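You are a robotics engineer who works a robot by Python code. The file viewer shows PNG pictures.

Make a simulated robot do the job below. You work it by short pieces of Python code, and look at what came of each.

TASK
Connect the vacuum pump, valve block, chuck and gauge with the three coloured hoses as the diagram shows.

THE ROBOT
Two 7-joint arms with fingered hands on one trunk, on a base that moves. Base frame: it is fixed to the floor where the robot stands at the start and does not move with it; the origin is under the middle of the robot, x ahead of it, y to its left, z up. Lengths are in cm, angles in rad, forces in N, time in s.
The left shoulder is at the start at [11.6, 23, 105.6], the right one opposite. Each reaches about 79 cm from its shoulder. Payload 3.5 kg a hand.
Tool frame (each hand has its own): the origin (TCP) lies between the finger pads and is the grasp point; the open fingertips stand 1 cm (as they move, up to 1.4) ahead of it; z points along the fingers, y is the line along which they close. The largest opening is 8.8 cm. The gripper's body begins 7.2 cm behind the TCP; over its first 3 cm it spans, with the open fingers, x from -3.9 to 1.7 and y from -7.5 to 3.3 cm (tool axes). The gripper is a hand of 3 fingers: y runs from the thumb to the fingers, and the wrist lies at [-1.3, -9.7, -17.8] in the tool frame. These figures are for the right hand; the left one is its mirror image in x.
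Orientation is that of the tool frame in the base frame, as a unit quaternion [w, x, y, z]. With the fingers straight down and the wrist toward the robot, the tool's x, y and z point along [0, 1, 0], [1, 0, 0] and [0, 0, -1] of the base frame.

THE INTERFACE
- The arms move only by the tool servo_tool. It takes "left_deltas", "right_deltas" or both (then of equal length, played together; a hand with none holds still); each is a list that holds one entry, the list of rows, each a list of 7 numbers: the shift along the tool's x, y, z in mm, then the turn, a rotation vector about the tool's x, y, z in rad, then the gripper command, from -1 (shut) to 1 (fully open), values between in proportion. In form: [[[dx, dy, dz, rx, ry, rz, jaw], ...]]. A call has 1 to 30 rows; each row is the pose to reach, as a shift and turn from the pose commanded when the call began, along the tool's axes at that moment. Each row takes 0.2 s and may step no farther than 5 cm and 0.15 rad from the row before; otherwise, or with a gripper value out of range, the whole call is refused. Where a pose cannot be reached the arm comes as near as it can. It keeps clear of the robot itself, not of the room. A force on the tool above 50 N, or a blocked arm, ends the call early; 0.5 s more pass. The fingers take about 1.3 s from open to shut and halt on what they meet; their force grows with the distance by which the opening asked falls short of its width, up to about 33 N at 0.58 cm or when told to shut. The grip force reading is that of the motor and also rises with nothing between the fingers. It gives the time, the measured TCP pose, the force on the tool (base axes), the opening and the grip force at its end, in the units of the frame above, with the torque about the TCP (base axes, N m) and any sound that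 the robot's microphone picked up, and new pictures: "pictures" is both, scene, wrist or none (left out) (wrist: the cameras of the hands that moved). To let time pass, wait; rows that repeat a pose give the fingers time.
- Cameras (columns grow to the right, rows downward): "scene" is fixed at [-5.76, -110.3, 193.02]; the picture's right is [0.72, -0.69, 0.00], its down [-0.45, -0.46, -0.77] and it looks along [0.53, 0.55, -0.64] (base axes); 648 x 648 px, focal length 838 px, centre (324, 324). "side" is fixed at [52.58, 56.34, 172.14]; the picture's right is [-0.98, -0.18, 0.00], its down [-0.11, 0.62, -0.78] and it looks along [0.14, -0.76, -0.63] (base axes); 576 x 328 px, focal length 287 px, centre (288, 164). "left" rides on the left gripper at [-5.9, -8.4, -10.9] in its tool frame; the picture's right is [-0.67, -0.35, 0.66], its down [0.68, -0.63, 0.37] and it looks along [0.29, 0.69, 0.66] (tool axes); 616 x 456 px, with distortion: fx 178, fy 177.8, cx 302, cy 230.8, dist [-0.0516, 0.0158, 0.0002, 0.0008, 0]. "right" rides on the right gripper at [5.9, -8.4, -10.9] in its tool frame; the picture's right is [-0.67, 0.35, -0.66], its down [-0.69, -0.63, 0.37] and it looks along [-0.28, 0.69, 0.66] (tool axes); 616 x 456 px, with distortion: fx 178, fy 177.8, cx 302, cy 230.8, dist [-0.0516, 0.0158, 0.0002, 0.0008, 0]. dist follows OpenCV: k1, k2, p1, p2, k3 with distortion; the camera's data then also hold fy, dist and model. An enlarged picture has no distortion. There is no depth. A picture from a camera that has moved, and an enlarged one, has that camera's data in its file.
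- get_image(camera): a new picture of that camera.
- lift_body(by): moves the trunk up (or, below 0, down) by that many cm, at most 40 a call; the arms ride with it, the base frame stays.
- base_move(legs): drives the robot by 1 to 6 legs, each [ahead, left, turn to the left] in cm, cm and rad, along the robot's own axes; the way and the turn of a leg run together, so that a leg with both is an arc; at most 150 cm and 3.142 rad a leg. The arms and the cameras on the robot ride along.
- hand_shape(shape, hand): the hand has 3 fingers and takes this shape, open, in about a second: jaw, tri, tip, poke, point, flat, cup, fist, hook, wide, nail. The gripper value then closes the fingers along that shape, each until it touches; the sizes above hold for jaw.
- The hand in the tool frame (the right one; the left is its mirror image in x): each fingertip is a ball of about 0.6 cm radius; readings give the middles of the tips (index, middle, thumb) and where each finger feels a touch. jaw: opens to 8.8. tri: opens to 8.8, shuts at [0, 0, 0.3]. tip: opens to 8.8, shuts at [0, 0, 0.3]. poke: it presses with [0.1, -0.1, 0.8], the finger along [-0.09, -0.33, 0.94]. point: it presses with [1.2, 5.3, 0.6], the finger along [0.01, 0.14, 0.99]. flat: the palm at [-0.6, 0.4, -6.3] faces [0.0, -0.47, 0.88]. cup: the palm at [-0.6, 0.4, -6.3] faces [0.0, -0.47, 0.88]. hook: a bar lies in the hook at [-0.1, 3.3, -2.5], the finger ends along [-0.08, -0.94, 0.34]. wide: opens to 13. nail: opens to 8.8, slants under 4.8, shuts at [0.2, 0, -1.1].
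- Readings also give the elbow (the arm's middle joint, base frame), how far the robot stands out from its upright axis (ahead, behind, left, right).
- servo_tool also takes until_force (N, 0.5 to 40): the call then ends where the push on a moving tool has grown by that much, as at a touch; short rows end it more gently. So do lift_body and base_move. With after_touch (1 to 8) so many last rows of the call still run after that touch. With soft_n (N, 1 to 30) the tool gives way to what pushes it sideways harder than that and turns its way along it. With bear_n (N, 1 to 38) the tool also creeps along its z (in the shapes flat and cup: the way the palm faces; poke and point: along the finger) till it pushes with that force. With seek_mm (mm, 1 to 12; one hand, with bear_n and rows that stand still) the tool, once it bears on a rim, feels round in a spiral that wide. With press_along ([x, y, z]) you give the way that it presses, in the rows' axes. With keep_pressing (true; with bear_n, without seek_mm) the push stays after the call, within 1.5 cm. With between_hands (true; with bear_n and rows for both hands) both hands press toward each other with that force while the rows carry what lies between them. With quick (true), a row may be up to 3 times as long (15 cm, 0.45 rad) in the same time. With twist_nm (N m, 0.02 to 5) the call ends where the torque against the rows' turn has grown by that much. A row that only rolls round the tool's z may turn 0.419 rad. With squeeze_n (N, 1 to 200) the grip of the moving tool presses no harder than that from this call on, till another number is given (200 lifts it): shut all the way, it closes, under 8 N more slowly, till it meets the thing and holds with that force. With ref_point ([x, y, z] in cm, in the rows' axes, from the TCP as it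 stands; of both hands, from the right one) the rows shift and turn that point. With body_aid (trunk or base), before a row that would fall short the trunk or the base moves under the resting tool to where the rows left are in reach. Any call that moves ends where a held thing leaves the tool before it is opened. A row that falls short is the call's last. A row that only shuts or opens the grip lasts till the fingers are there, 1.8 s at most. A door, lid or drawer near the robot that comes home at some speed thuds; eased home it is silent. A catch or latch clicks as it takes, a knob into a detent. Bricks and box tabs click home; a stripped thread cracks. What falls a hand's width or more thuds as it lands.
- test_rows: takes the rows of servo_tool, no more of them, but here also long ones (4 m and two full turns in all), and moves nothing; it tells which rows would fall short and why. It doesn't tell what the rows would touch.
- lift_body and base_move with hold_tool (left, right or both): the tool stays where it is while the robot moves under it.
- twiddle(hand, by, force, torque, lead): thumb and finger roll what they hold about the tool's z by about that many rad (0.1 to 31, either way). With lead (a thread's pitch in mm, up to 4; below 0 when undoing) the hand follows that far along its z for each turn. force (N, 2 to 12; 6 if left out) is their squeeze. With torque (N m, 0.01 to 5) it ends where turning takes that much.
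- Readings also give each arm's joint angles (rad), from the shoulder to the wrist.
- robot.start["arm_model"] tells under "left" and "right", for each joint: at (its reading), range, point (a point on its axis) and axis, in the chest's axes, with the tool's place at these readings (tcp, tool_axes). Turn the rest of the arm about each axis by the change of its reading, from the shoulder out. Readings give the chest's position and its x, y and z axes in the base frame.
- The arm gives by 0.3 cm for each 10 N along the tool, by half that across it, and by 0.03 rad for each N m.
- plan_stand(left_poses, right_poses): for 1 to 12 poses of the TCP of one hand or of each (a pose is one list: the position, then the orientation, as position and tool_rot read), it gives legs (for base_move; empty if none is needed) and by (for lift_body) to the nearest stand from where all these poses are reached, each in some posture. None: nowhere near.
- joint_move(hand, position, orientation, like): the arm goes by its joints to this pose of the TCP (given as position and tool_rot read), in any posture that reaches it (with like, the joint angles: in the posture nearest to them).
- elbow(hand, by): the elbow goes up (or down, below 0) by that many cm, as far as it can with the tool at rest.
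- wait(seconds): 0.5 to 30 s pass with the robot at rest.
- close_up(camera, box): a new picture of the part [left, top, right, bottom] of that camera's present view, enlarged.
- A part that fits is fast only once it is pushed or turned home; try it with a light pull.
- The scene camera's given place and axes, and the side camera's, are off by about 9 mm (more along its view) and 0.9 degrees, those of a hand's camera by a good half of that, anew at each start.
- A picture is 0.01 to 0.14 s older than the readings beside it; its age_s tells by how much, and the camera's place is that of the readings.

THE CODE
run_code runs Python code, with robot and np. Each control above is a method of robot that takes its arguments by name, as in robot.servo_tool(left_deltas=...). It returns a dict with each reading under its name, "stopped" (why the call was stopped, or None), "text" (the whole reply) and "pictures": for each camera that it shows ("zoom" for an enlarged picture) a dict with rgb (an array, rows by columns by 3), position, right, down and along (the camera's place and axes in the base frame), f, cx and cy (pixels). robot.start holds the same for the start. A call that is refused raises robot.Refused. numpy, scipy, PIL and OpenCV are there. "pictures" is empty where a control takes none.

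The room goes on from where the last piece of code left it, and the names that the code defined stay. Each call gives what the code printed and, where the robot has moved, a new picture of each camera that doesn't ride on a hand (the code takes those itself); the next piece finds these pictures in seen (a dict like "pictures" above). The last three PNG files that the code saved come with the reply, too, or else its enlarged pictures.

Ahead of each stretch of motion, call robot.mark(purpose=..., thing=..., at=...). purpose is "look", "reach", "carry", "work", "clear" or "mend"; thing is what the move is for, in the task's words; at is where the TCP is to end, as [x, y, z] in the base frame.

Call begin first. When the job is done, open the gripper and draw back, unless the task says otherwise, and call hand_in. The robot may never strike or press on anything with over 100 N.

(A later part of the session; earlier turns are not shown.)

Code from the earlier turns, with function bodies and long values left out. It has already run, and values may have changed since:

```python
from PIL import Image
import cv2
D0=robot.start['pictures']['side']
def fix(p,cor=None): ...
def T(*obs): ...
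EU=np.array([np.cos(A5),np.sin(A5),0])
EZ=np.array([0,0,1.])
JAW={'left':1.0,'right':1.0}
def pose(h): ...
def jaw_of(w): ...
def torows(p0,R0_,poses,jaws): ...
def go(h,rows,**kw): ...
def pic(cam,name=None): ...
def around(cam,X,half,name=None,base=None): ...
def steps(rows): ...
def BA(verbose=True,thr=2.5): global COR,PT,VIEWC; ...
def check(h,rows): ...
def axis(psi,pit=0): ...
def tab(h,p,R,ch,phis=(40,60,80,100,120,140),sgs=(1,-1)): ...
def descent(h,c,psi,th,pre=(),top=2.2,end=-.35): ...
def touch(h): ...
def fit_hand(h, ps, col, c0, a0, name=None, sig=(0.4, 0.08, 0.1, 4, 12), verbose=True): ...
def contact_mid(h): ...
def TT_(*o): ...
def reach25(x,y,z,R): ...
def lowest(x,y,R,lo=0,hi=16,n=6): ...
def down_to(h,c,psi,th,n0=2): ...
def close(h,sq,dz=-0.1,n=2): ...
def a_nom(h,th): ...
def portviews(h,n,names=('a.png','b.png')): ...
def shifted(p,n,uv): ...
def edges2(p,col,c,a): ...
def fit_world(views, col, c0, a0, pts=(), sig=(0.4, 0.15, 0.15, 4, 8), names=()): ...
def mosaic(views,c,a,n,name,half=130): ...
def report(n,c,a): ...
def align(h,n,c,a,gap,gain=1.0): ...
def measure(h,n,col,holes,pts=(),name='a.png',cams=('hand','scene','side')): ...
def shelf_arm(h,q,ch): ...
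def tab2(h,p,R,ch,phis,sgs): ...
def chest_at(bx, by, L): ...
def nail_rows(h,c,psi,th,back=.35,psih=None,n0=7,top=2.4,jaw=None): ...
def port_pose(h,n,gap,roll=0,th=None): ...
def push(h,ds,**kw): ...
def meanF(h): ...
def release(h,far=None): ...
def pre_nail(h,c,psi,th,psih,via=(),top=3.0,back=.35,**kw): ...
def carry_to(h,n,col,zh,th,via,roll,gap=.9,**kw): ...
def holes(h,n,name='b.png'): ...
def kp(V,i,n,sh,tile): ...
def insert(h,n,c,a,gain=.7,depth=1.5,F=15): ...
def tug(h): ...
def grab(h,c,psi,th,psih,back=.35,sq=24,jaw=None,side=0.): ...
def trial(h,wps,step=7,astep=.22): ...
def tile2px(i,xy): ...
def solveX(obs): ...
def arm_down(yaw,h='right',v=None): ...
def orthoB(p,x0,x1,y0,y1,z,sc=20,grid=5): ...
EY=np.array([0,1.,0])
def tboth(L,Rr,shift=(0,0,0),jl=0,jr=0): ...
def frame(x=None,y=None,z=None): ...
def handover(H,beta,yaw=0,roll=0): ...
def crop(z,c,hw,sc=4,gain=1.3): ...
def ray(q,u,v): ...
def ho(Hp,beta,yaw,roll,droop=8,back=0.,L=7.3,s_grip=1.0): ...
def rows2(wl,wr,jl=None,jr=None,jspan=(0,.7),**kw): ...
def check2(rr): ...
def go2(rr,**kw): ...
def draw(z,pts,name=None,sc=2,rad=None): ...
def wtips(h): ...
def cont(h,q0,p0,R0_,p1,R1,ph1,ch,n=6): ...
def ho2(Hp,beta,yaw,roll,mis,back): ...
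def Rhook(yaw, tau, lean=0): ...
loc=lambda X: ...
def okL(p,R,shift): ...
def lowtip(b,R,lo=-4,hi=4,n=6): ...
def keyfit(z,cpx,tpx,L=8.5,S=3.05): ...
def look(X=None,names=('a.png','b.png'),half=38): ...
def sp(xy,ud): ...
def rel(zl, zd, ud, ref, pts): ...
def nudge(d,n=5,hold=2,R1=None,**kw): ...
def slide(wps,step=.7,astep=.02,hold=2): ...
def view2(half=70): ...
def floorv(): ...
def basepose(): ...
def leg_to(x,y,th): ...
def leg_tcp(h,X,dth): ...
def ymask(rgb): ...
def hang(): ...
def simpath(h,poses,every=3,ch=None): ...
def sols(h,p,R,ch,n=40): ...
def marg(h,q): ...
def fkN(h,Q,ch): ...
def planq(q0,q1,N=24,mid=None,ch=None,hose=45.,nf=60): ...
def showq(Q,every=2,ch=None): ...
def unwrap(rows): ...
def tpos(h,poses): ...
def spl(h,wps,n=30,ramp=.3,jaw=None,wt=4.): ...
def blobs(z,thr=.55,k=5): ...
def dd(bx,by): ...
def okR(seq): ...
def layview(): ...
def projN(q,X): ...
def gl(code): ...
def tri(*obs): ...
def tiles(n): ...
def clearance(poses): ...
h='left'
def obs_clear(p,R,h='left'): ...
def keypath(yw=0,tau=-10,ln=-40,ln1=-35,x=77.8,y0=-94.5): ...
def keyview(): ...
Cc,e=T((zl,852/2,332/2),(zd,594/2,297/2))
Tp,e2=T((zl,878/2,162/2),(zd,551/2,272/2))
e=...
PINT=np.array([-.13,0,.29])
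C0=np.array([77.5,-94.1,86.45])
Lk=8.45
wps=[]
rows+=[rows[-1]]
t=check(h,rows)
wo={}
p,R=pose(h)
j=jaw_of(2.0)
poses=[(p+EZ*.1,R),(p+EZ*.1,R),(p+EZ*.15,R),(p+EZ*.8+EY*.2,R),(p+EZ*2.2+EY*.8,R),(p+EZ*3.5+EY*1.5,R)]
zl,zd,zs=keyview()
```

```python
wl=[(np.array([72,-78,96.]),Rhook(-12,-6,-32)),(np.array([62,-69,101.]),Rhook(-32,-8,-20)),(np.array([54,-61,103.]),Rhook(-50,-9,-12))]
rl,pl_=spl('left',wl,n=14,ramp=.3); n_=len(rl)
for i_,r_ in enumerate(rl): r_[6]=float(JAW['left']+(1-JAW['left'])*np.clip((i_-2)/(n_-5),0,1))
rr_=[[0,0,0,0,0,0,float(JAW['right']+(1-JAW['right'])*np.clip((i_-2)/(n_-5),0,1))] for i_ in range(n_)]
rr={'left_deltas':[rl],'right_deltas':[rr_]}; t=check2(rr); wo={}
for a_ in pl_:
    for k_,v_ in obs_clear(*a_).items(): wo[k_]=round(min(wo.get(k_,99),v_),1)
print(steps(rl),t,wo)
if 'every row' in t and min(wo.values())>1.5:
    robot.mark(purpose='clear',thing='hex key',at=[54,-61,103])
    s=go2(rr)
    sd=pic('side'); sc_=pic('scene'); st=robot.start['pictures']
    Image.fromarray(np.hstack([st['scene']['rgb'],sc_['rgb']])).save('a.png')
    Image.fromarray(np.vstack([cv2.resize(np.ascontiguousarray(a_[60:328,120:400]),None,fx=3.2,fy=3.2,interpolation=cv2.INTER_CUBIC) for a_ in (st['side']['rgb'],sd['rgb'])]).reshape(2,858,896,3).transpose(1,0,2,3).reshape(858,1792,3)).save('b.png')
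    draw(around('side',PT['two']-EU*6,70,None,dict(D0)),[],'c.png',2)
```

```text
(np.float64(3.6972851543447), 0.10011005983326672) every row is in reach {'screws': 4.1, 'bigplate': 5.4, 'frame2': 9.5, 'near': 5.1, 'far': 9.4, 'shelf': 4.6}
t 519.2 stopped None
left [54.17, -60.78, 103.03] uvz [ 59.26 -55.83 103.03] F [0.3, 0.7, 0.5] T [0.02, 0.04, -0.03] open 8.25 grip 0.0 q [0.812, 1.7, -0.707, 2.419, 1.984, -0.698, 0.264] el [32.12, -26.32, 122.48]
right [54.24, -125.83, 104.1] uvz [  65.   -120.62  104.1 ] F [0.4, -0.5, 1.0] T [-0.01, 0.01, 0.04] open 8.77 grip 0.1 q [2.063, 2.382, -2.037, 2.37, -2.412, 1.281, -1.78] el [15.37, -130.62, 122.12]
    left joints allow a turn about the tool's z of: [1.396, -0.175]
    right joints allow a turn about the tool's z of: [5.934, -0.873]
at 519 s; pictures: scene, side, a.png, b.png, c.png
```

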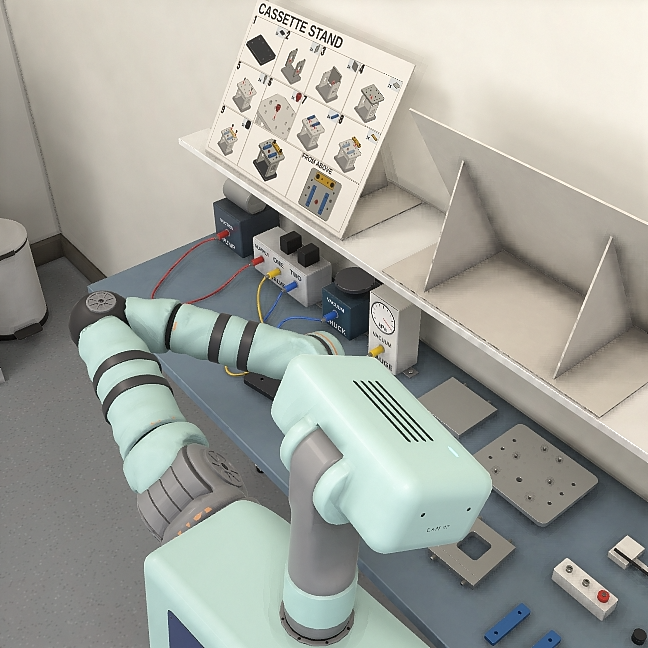

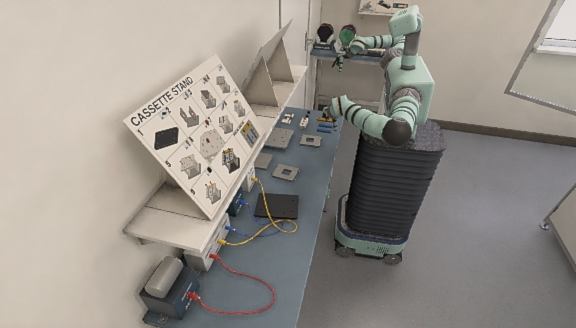

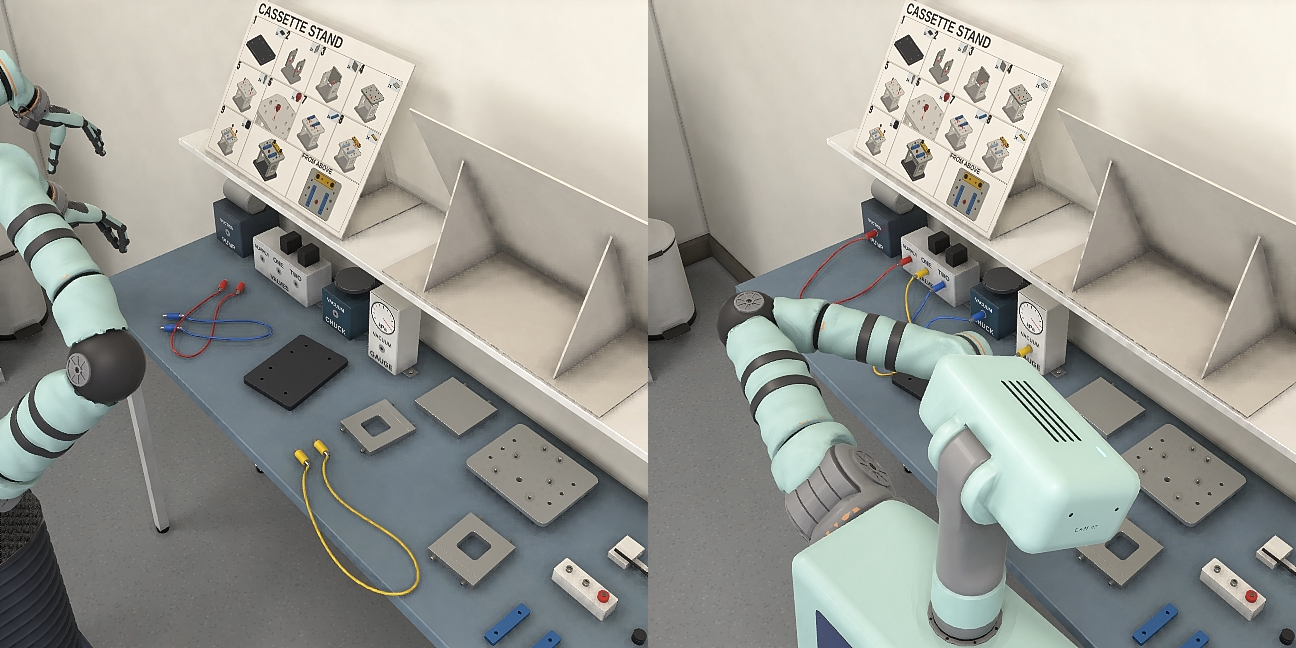

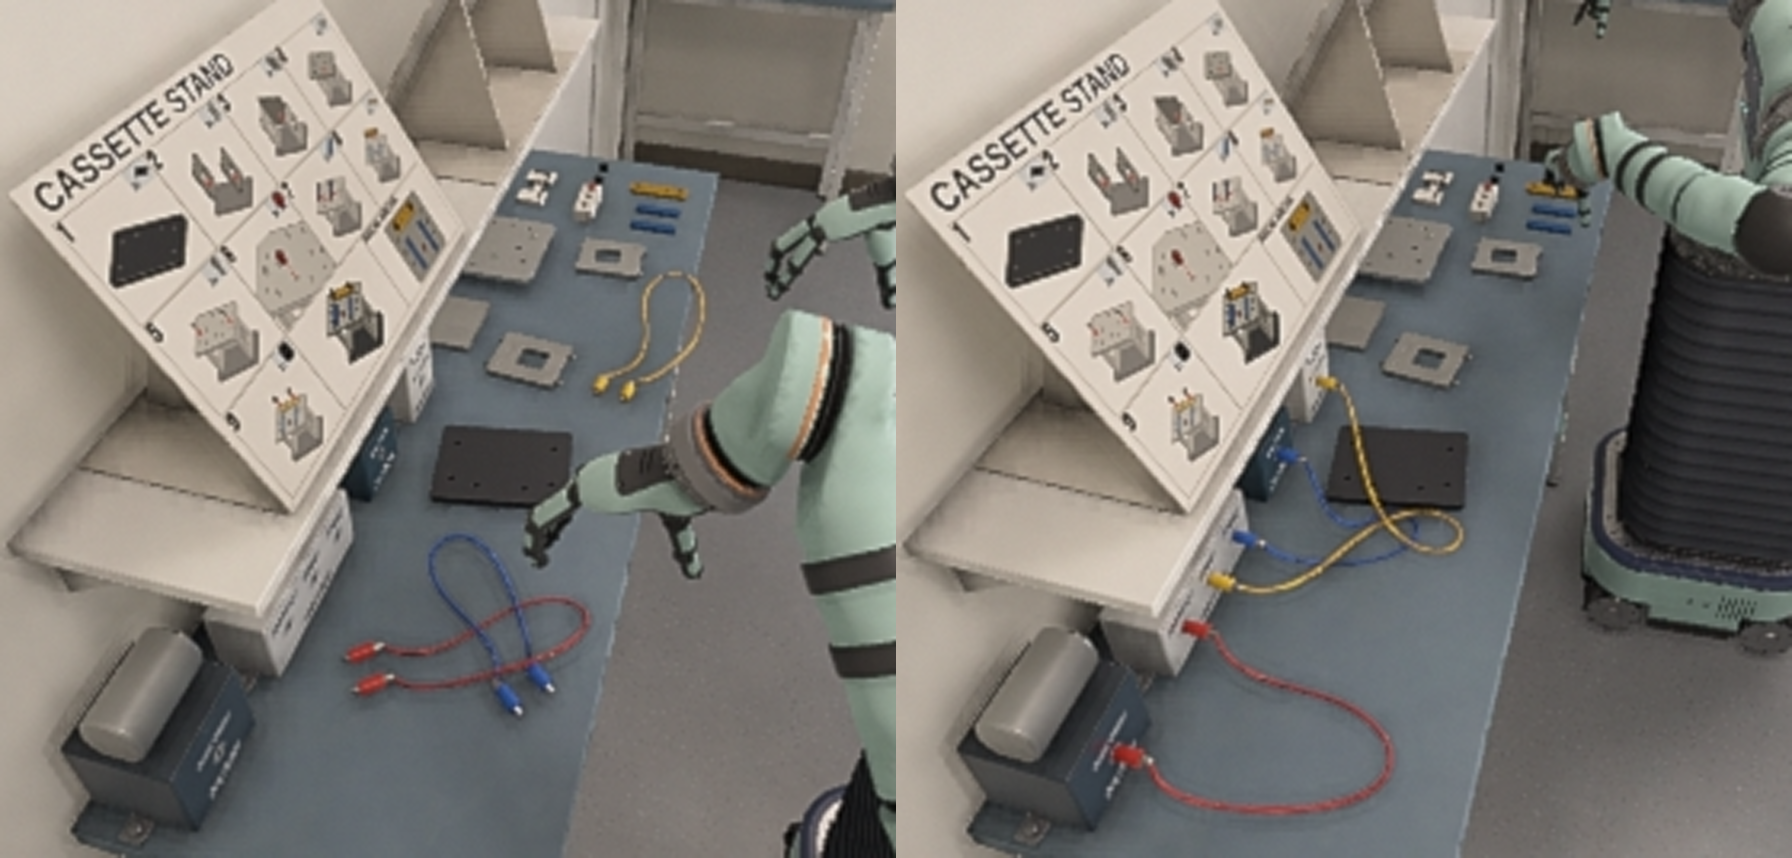

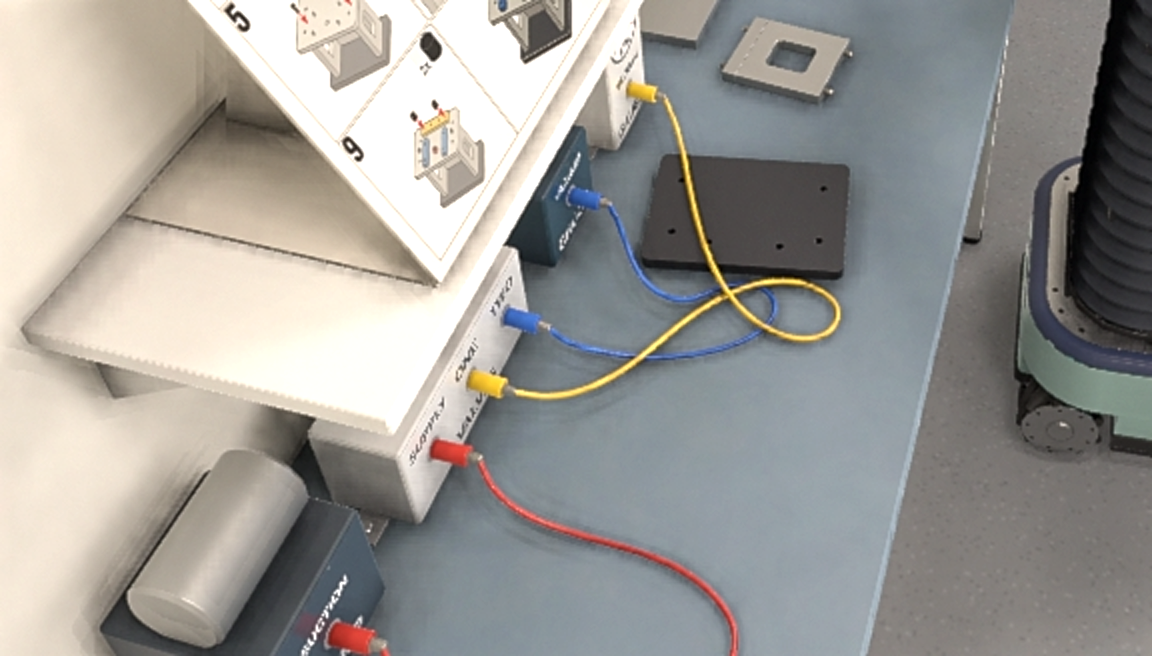

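Request:
hand_in()

```text
Handed in.
```

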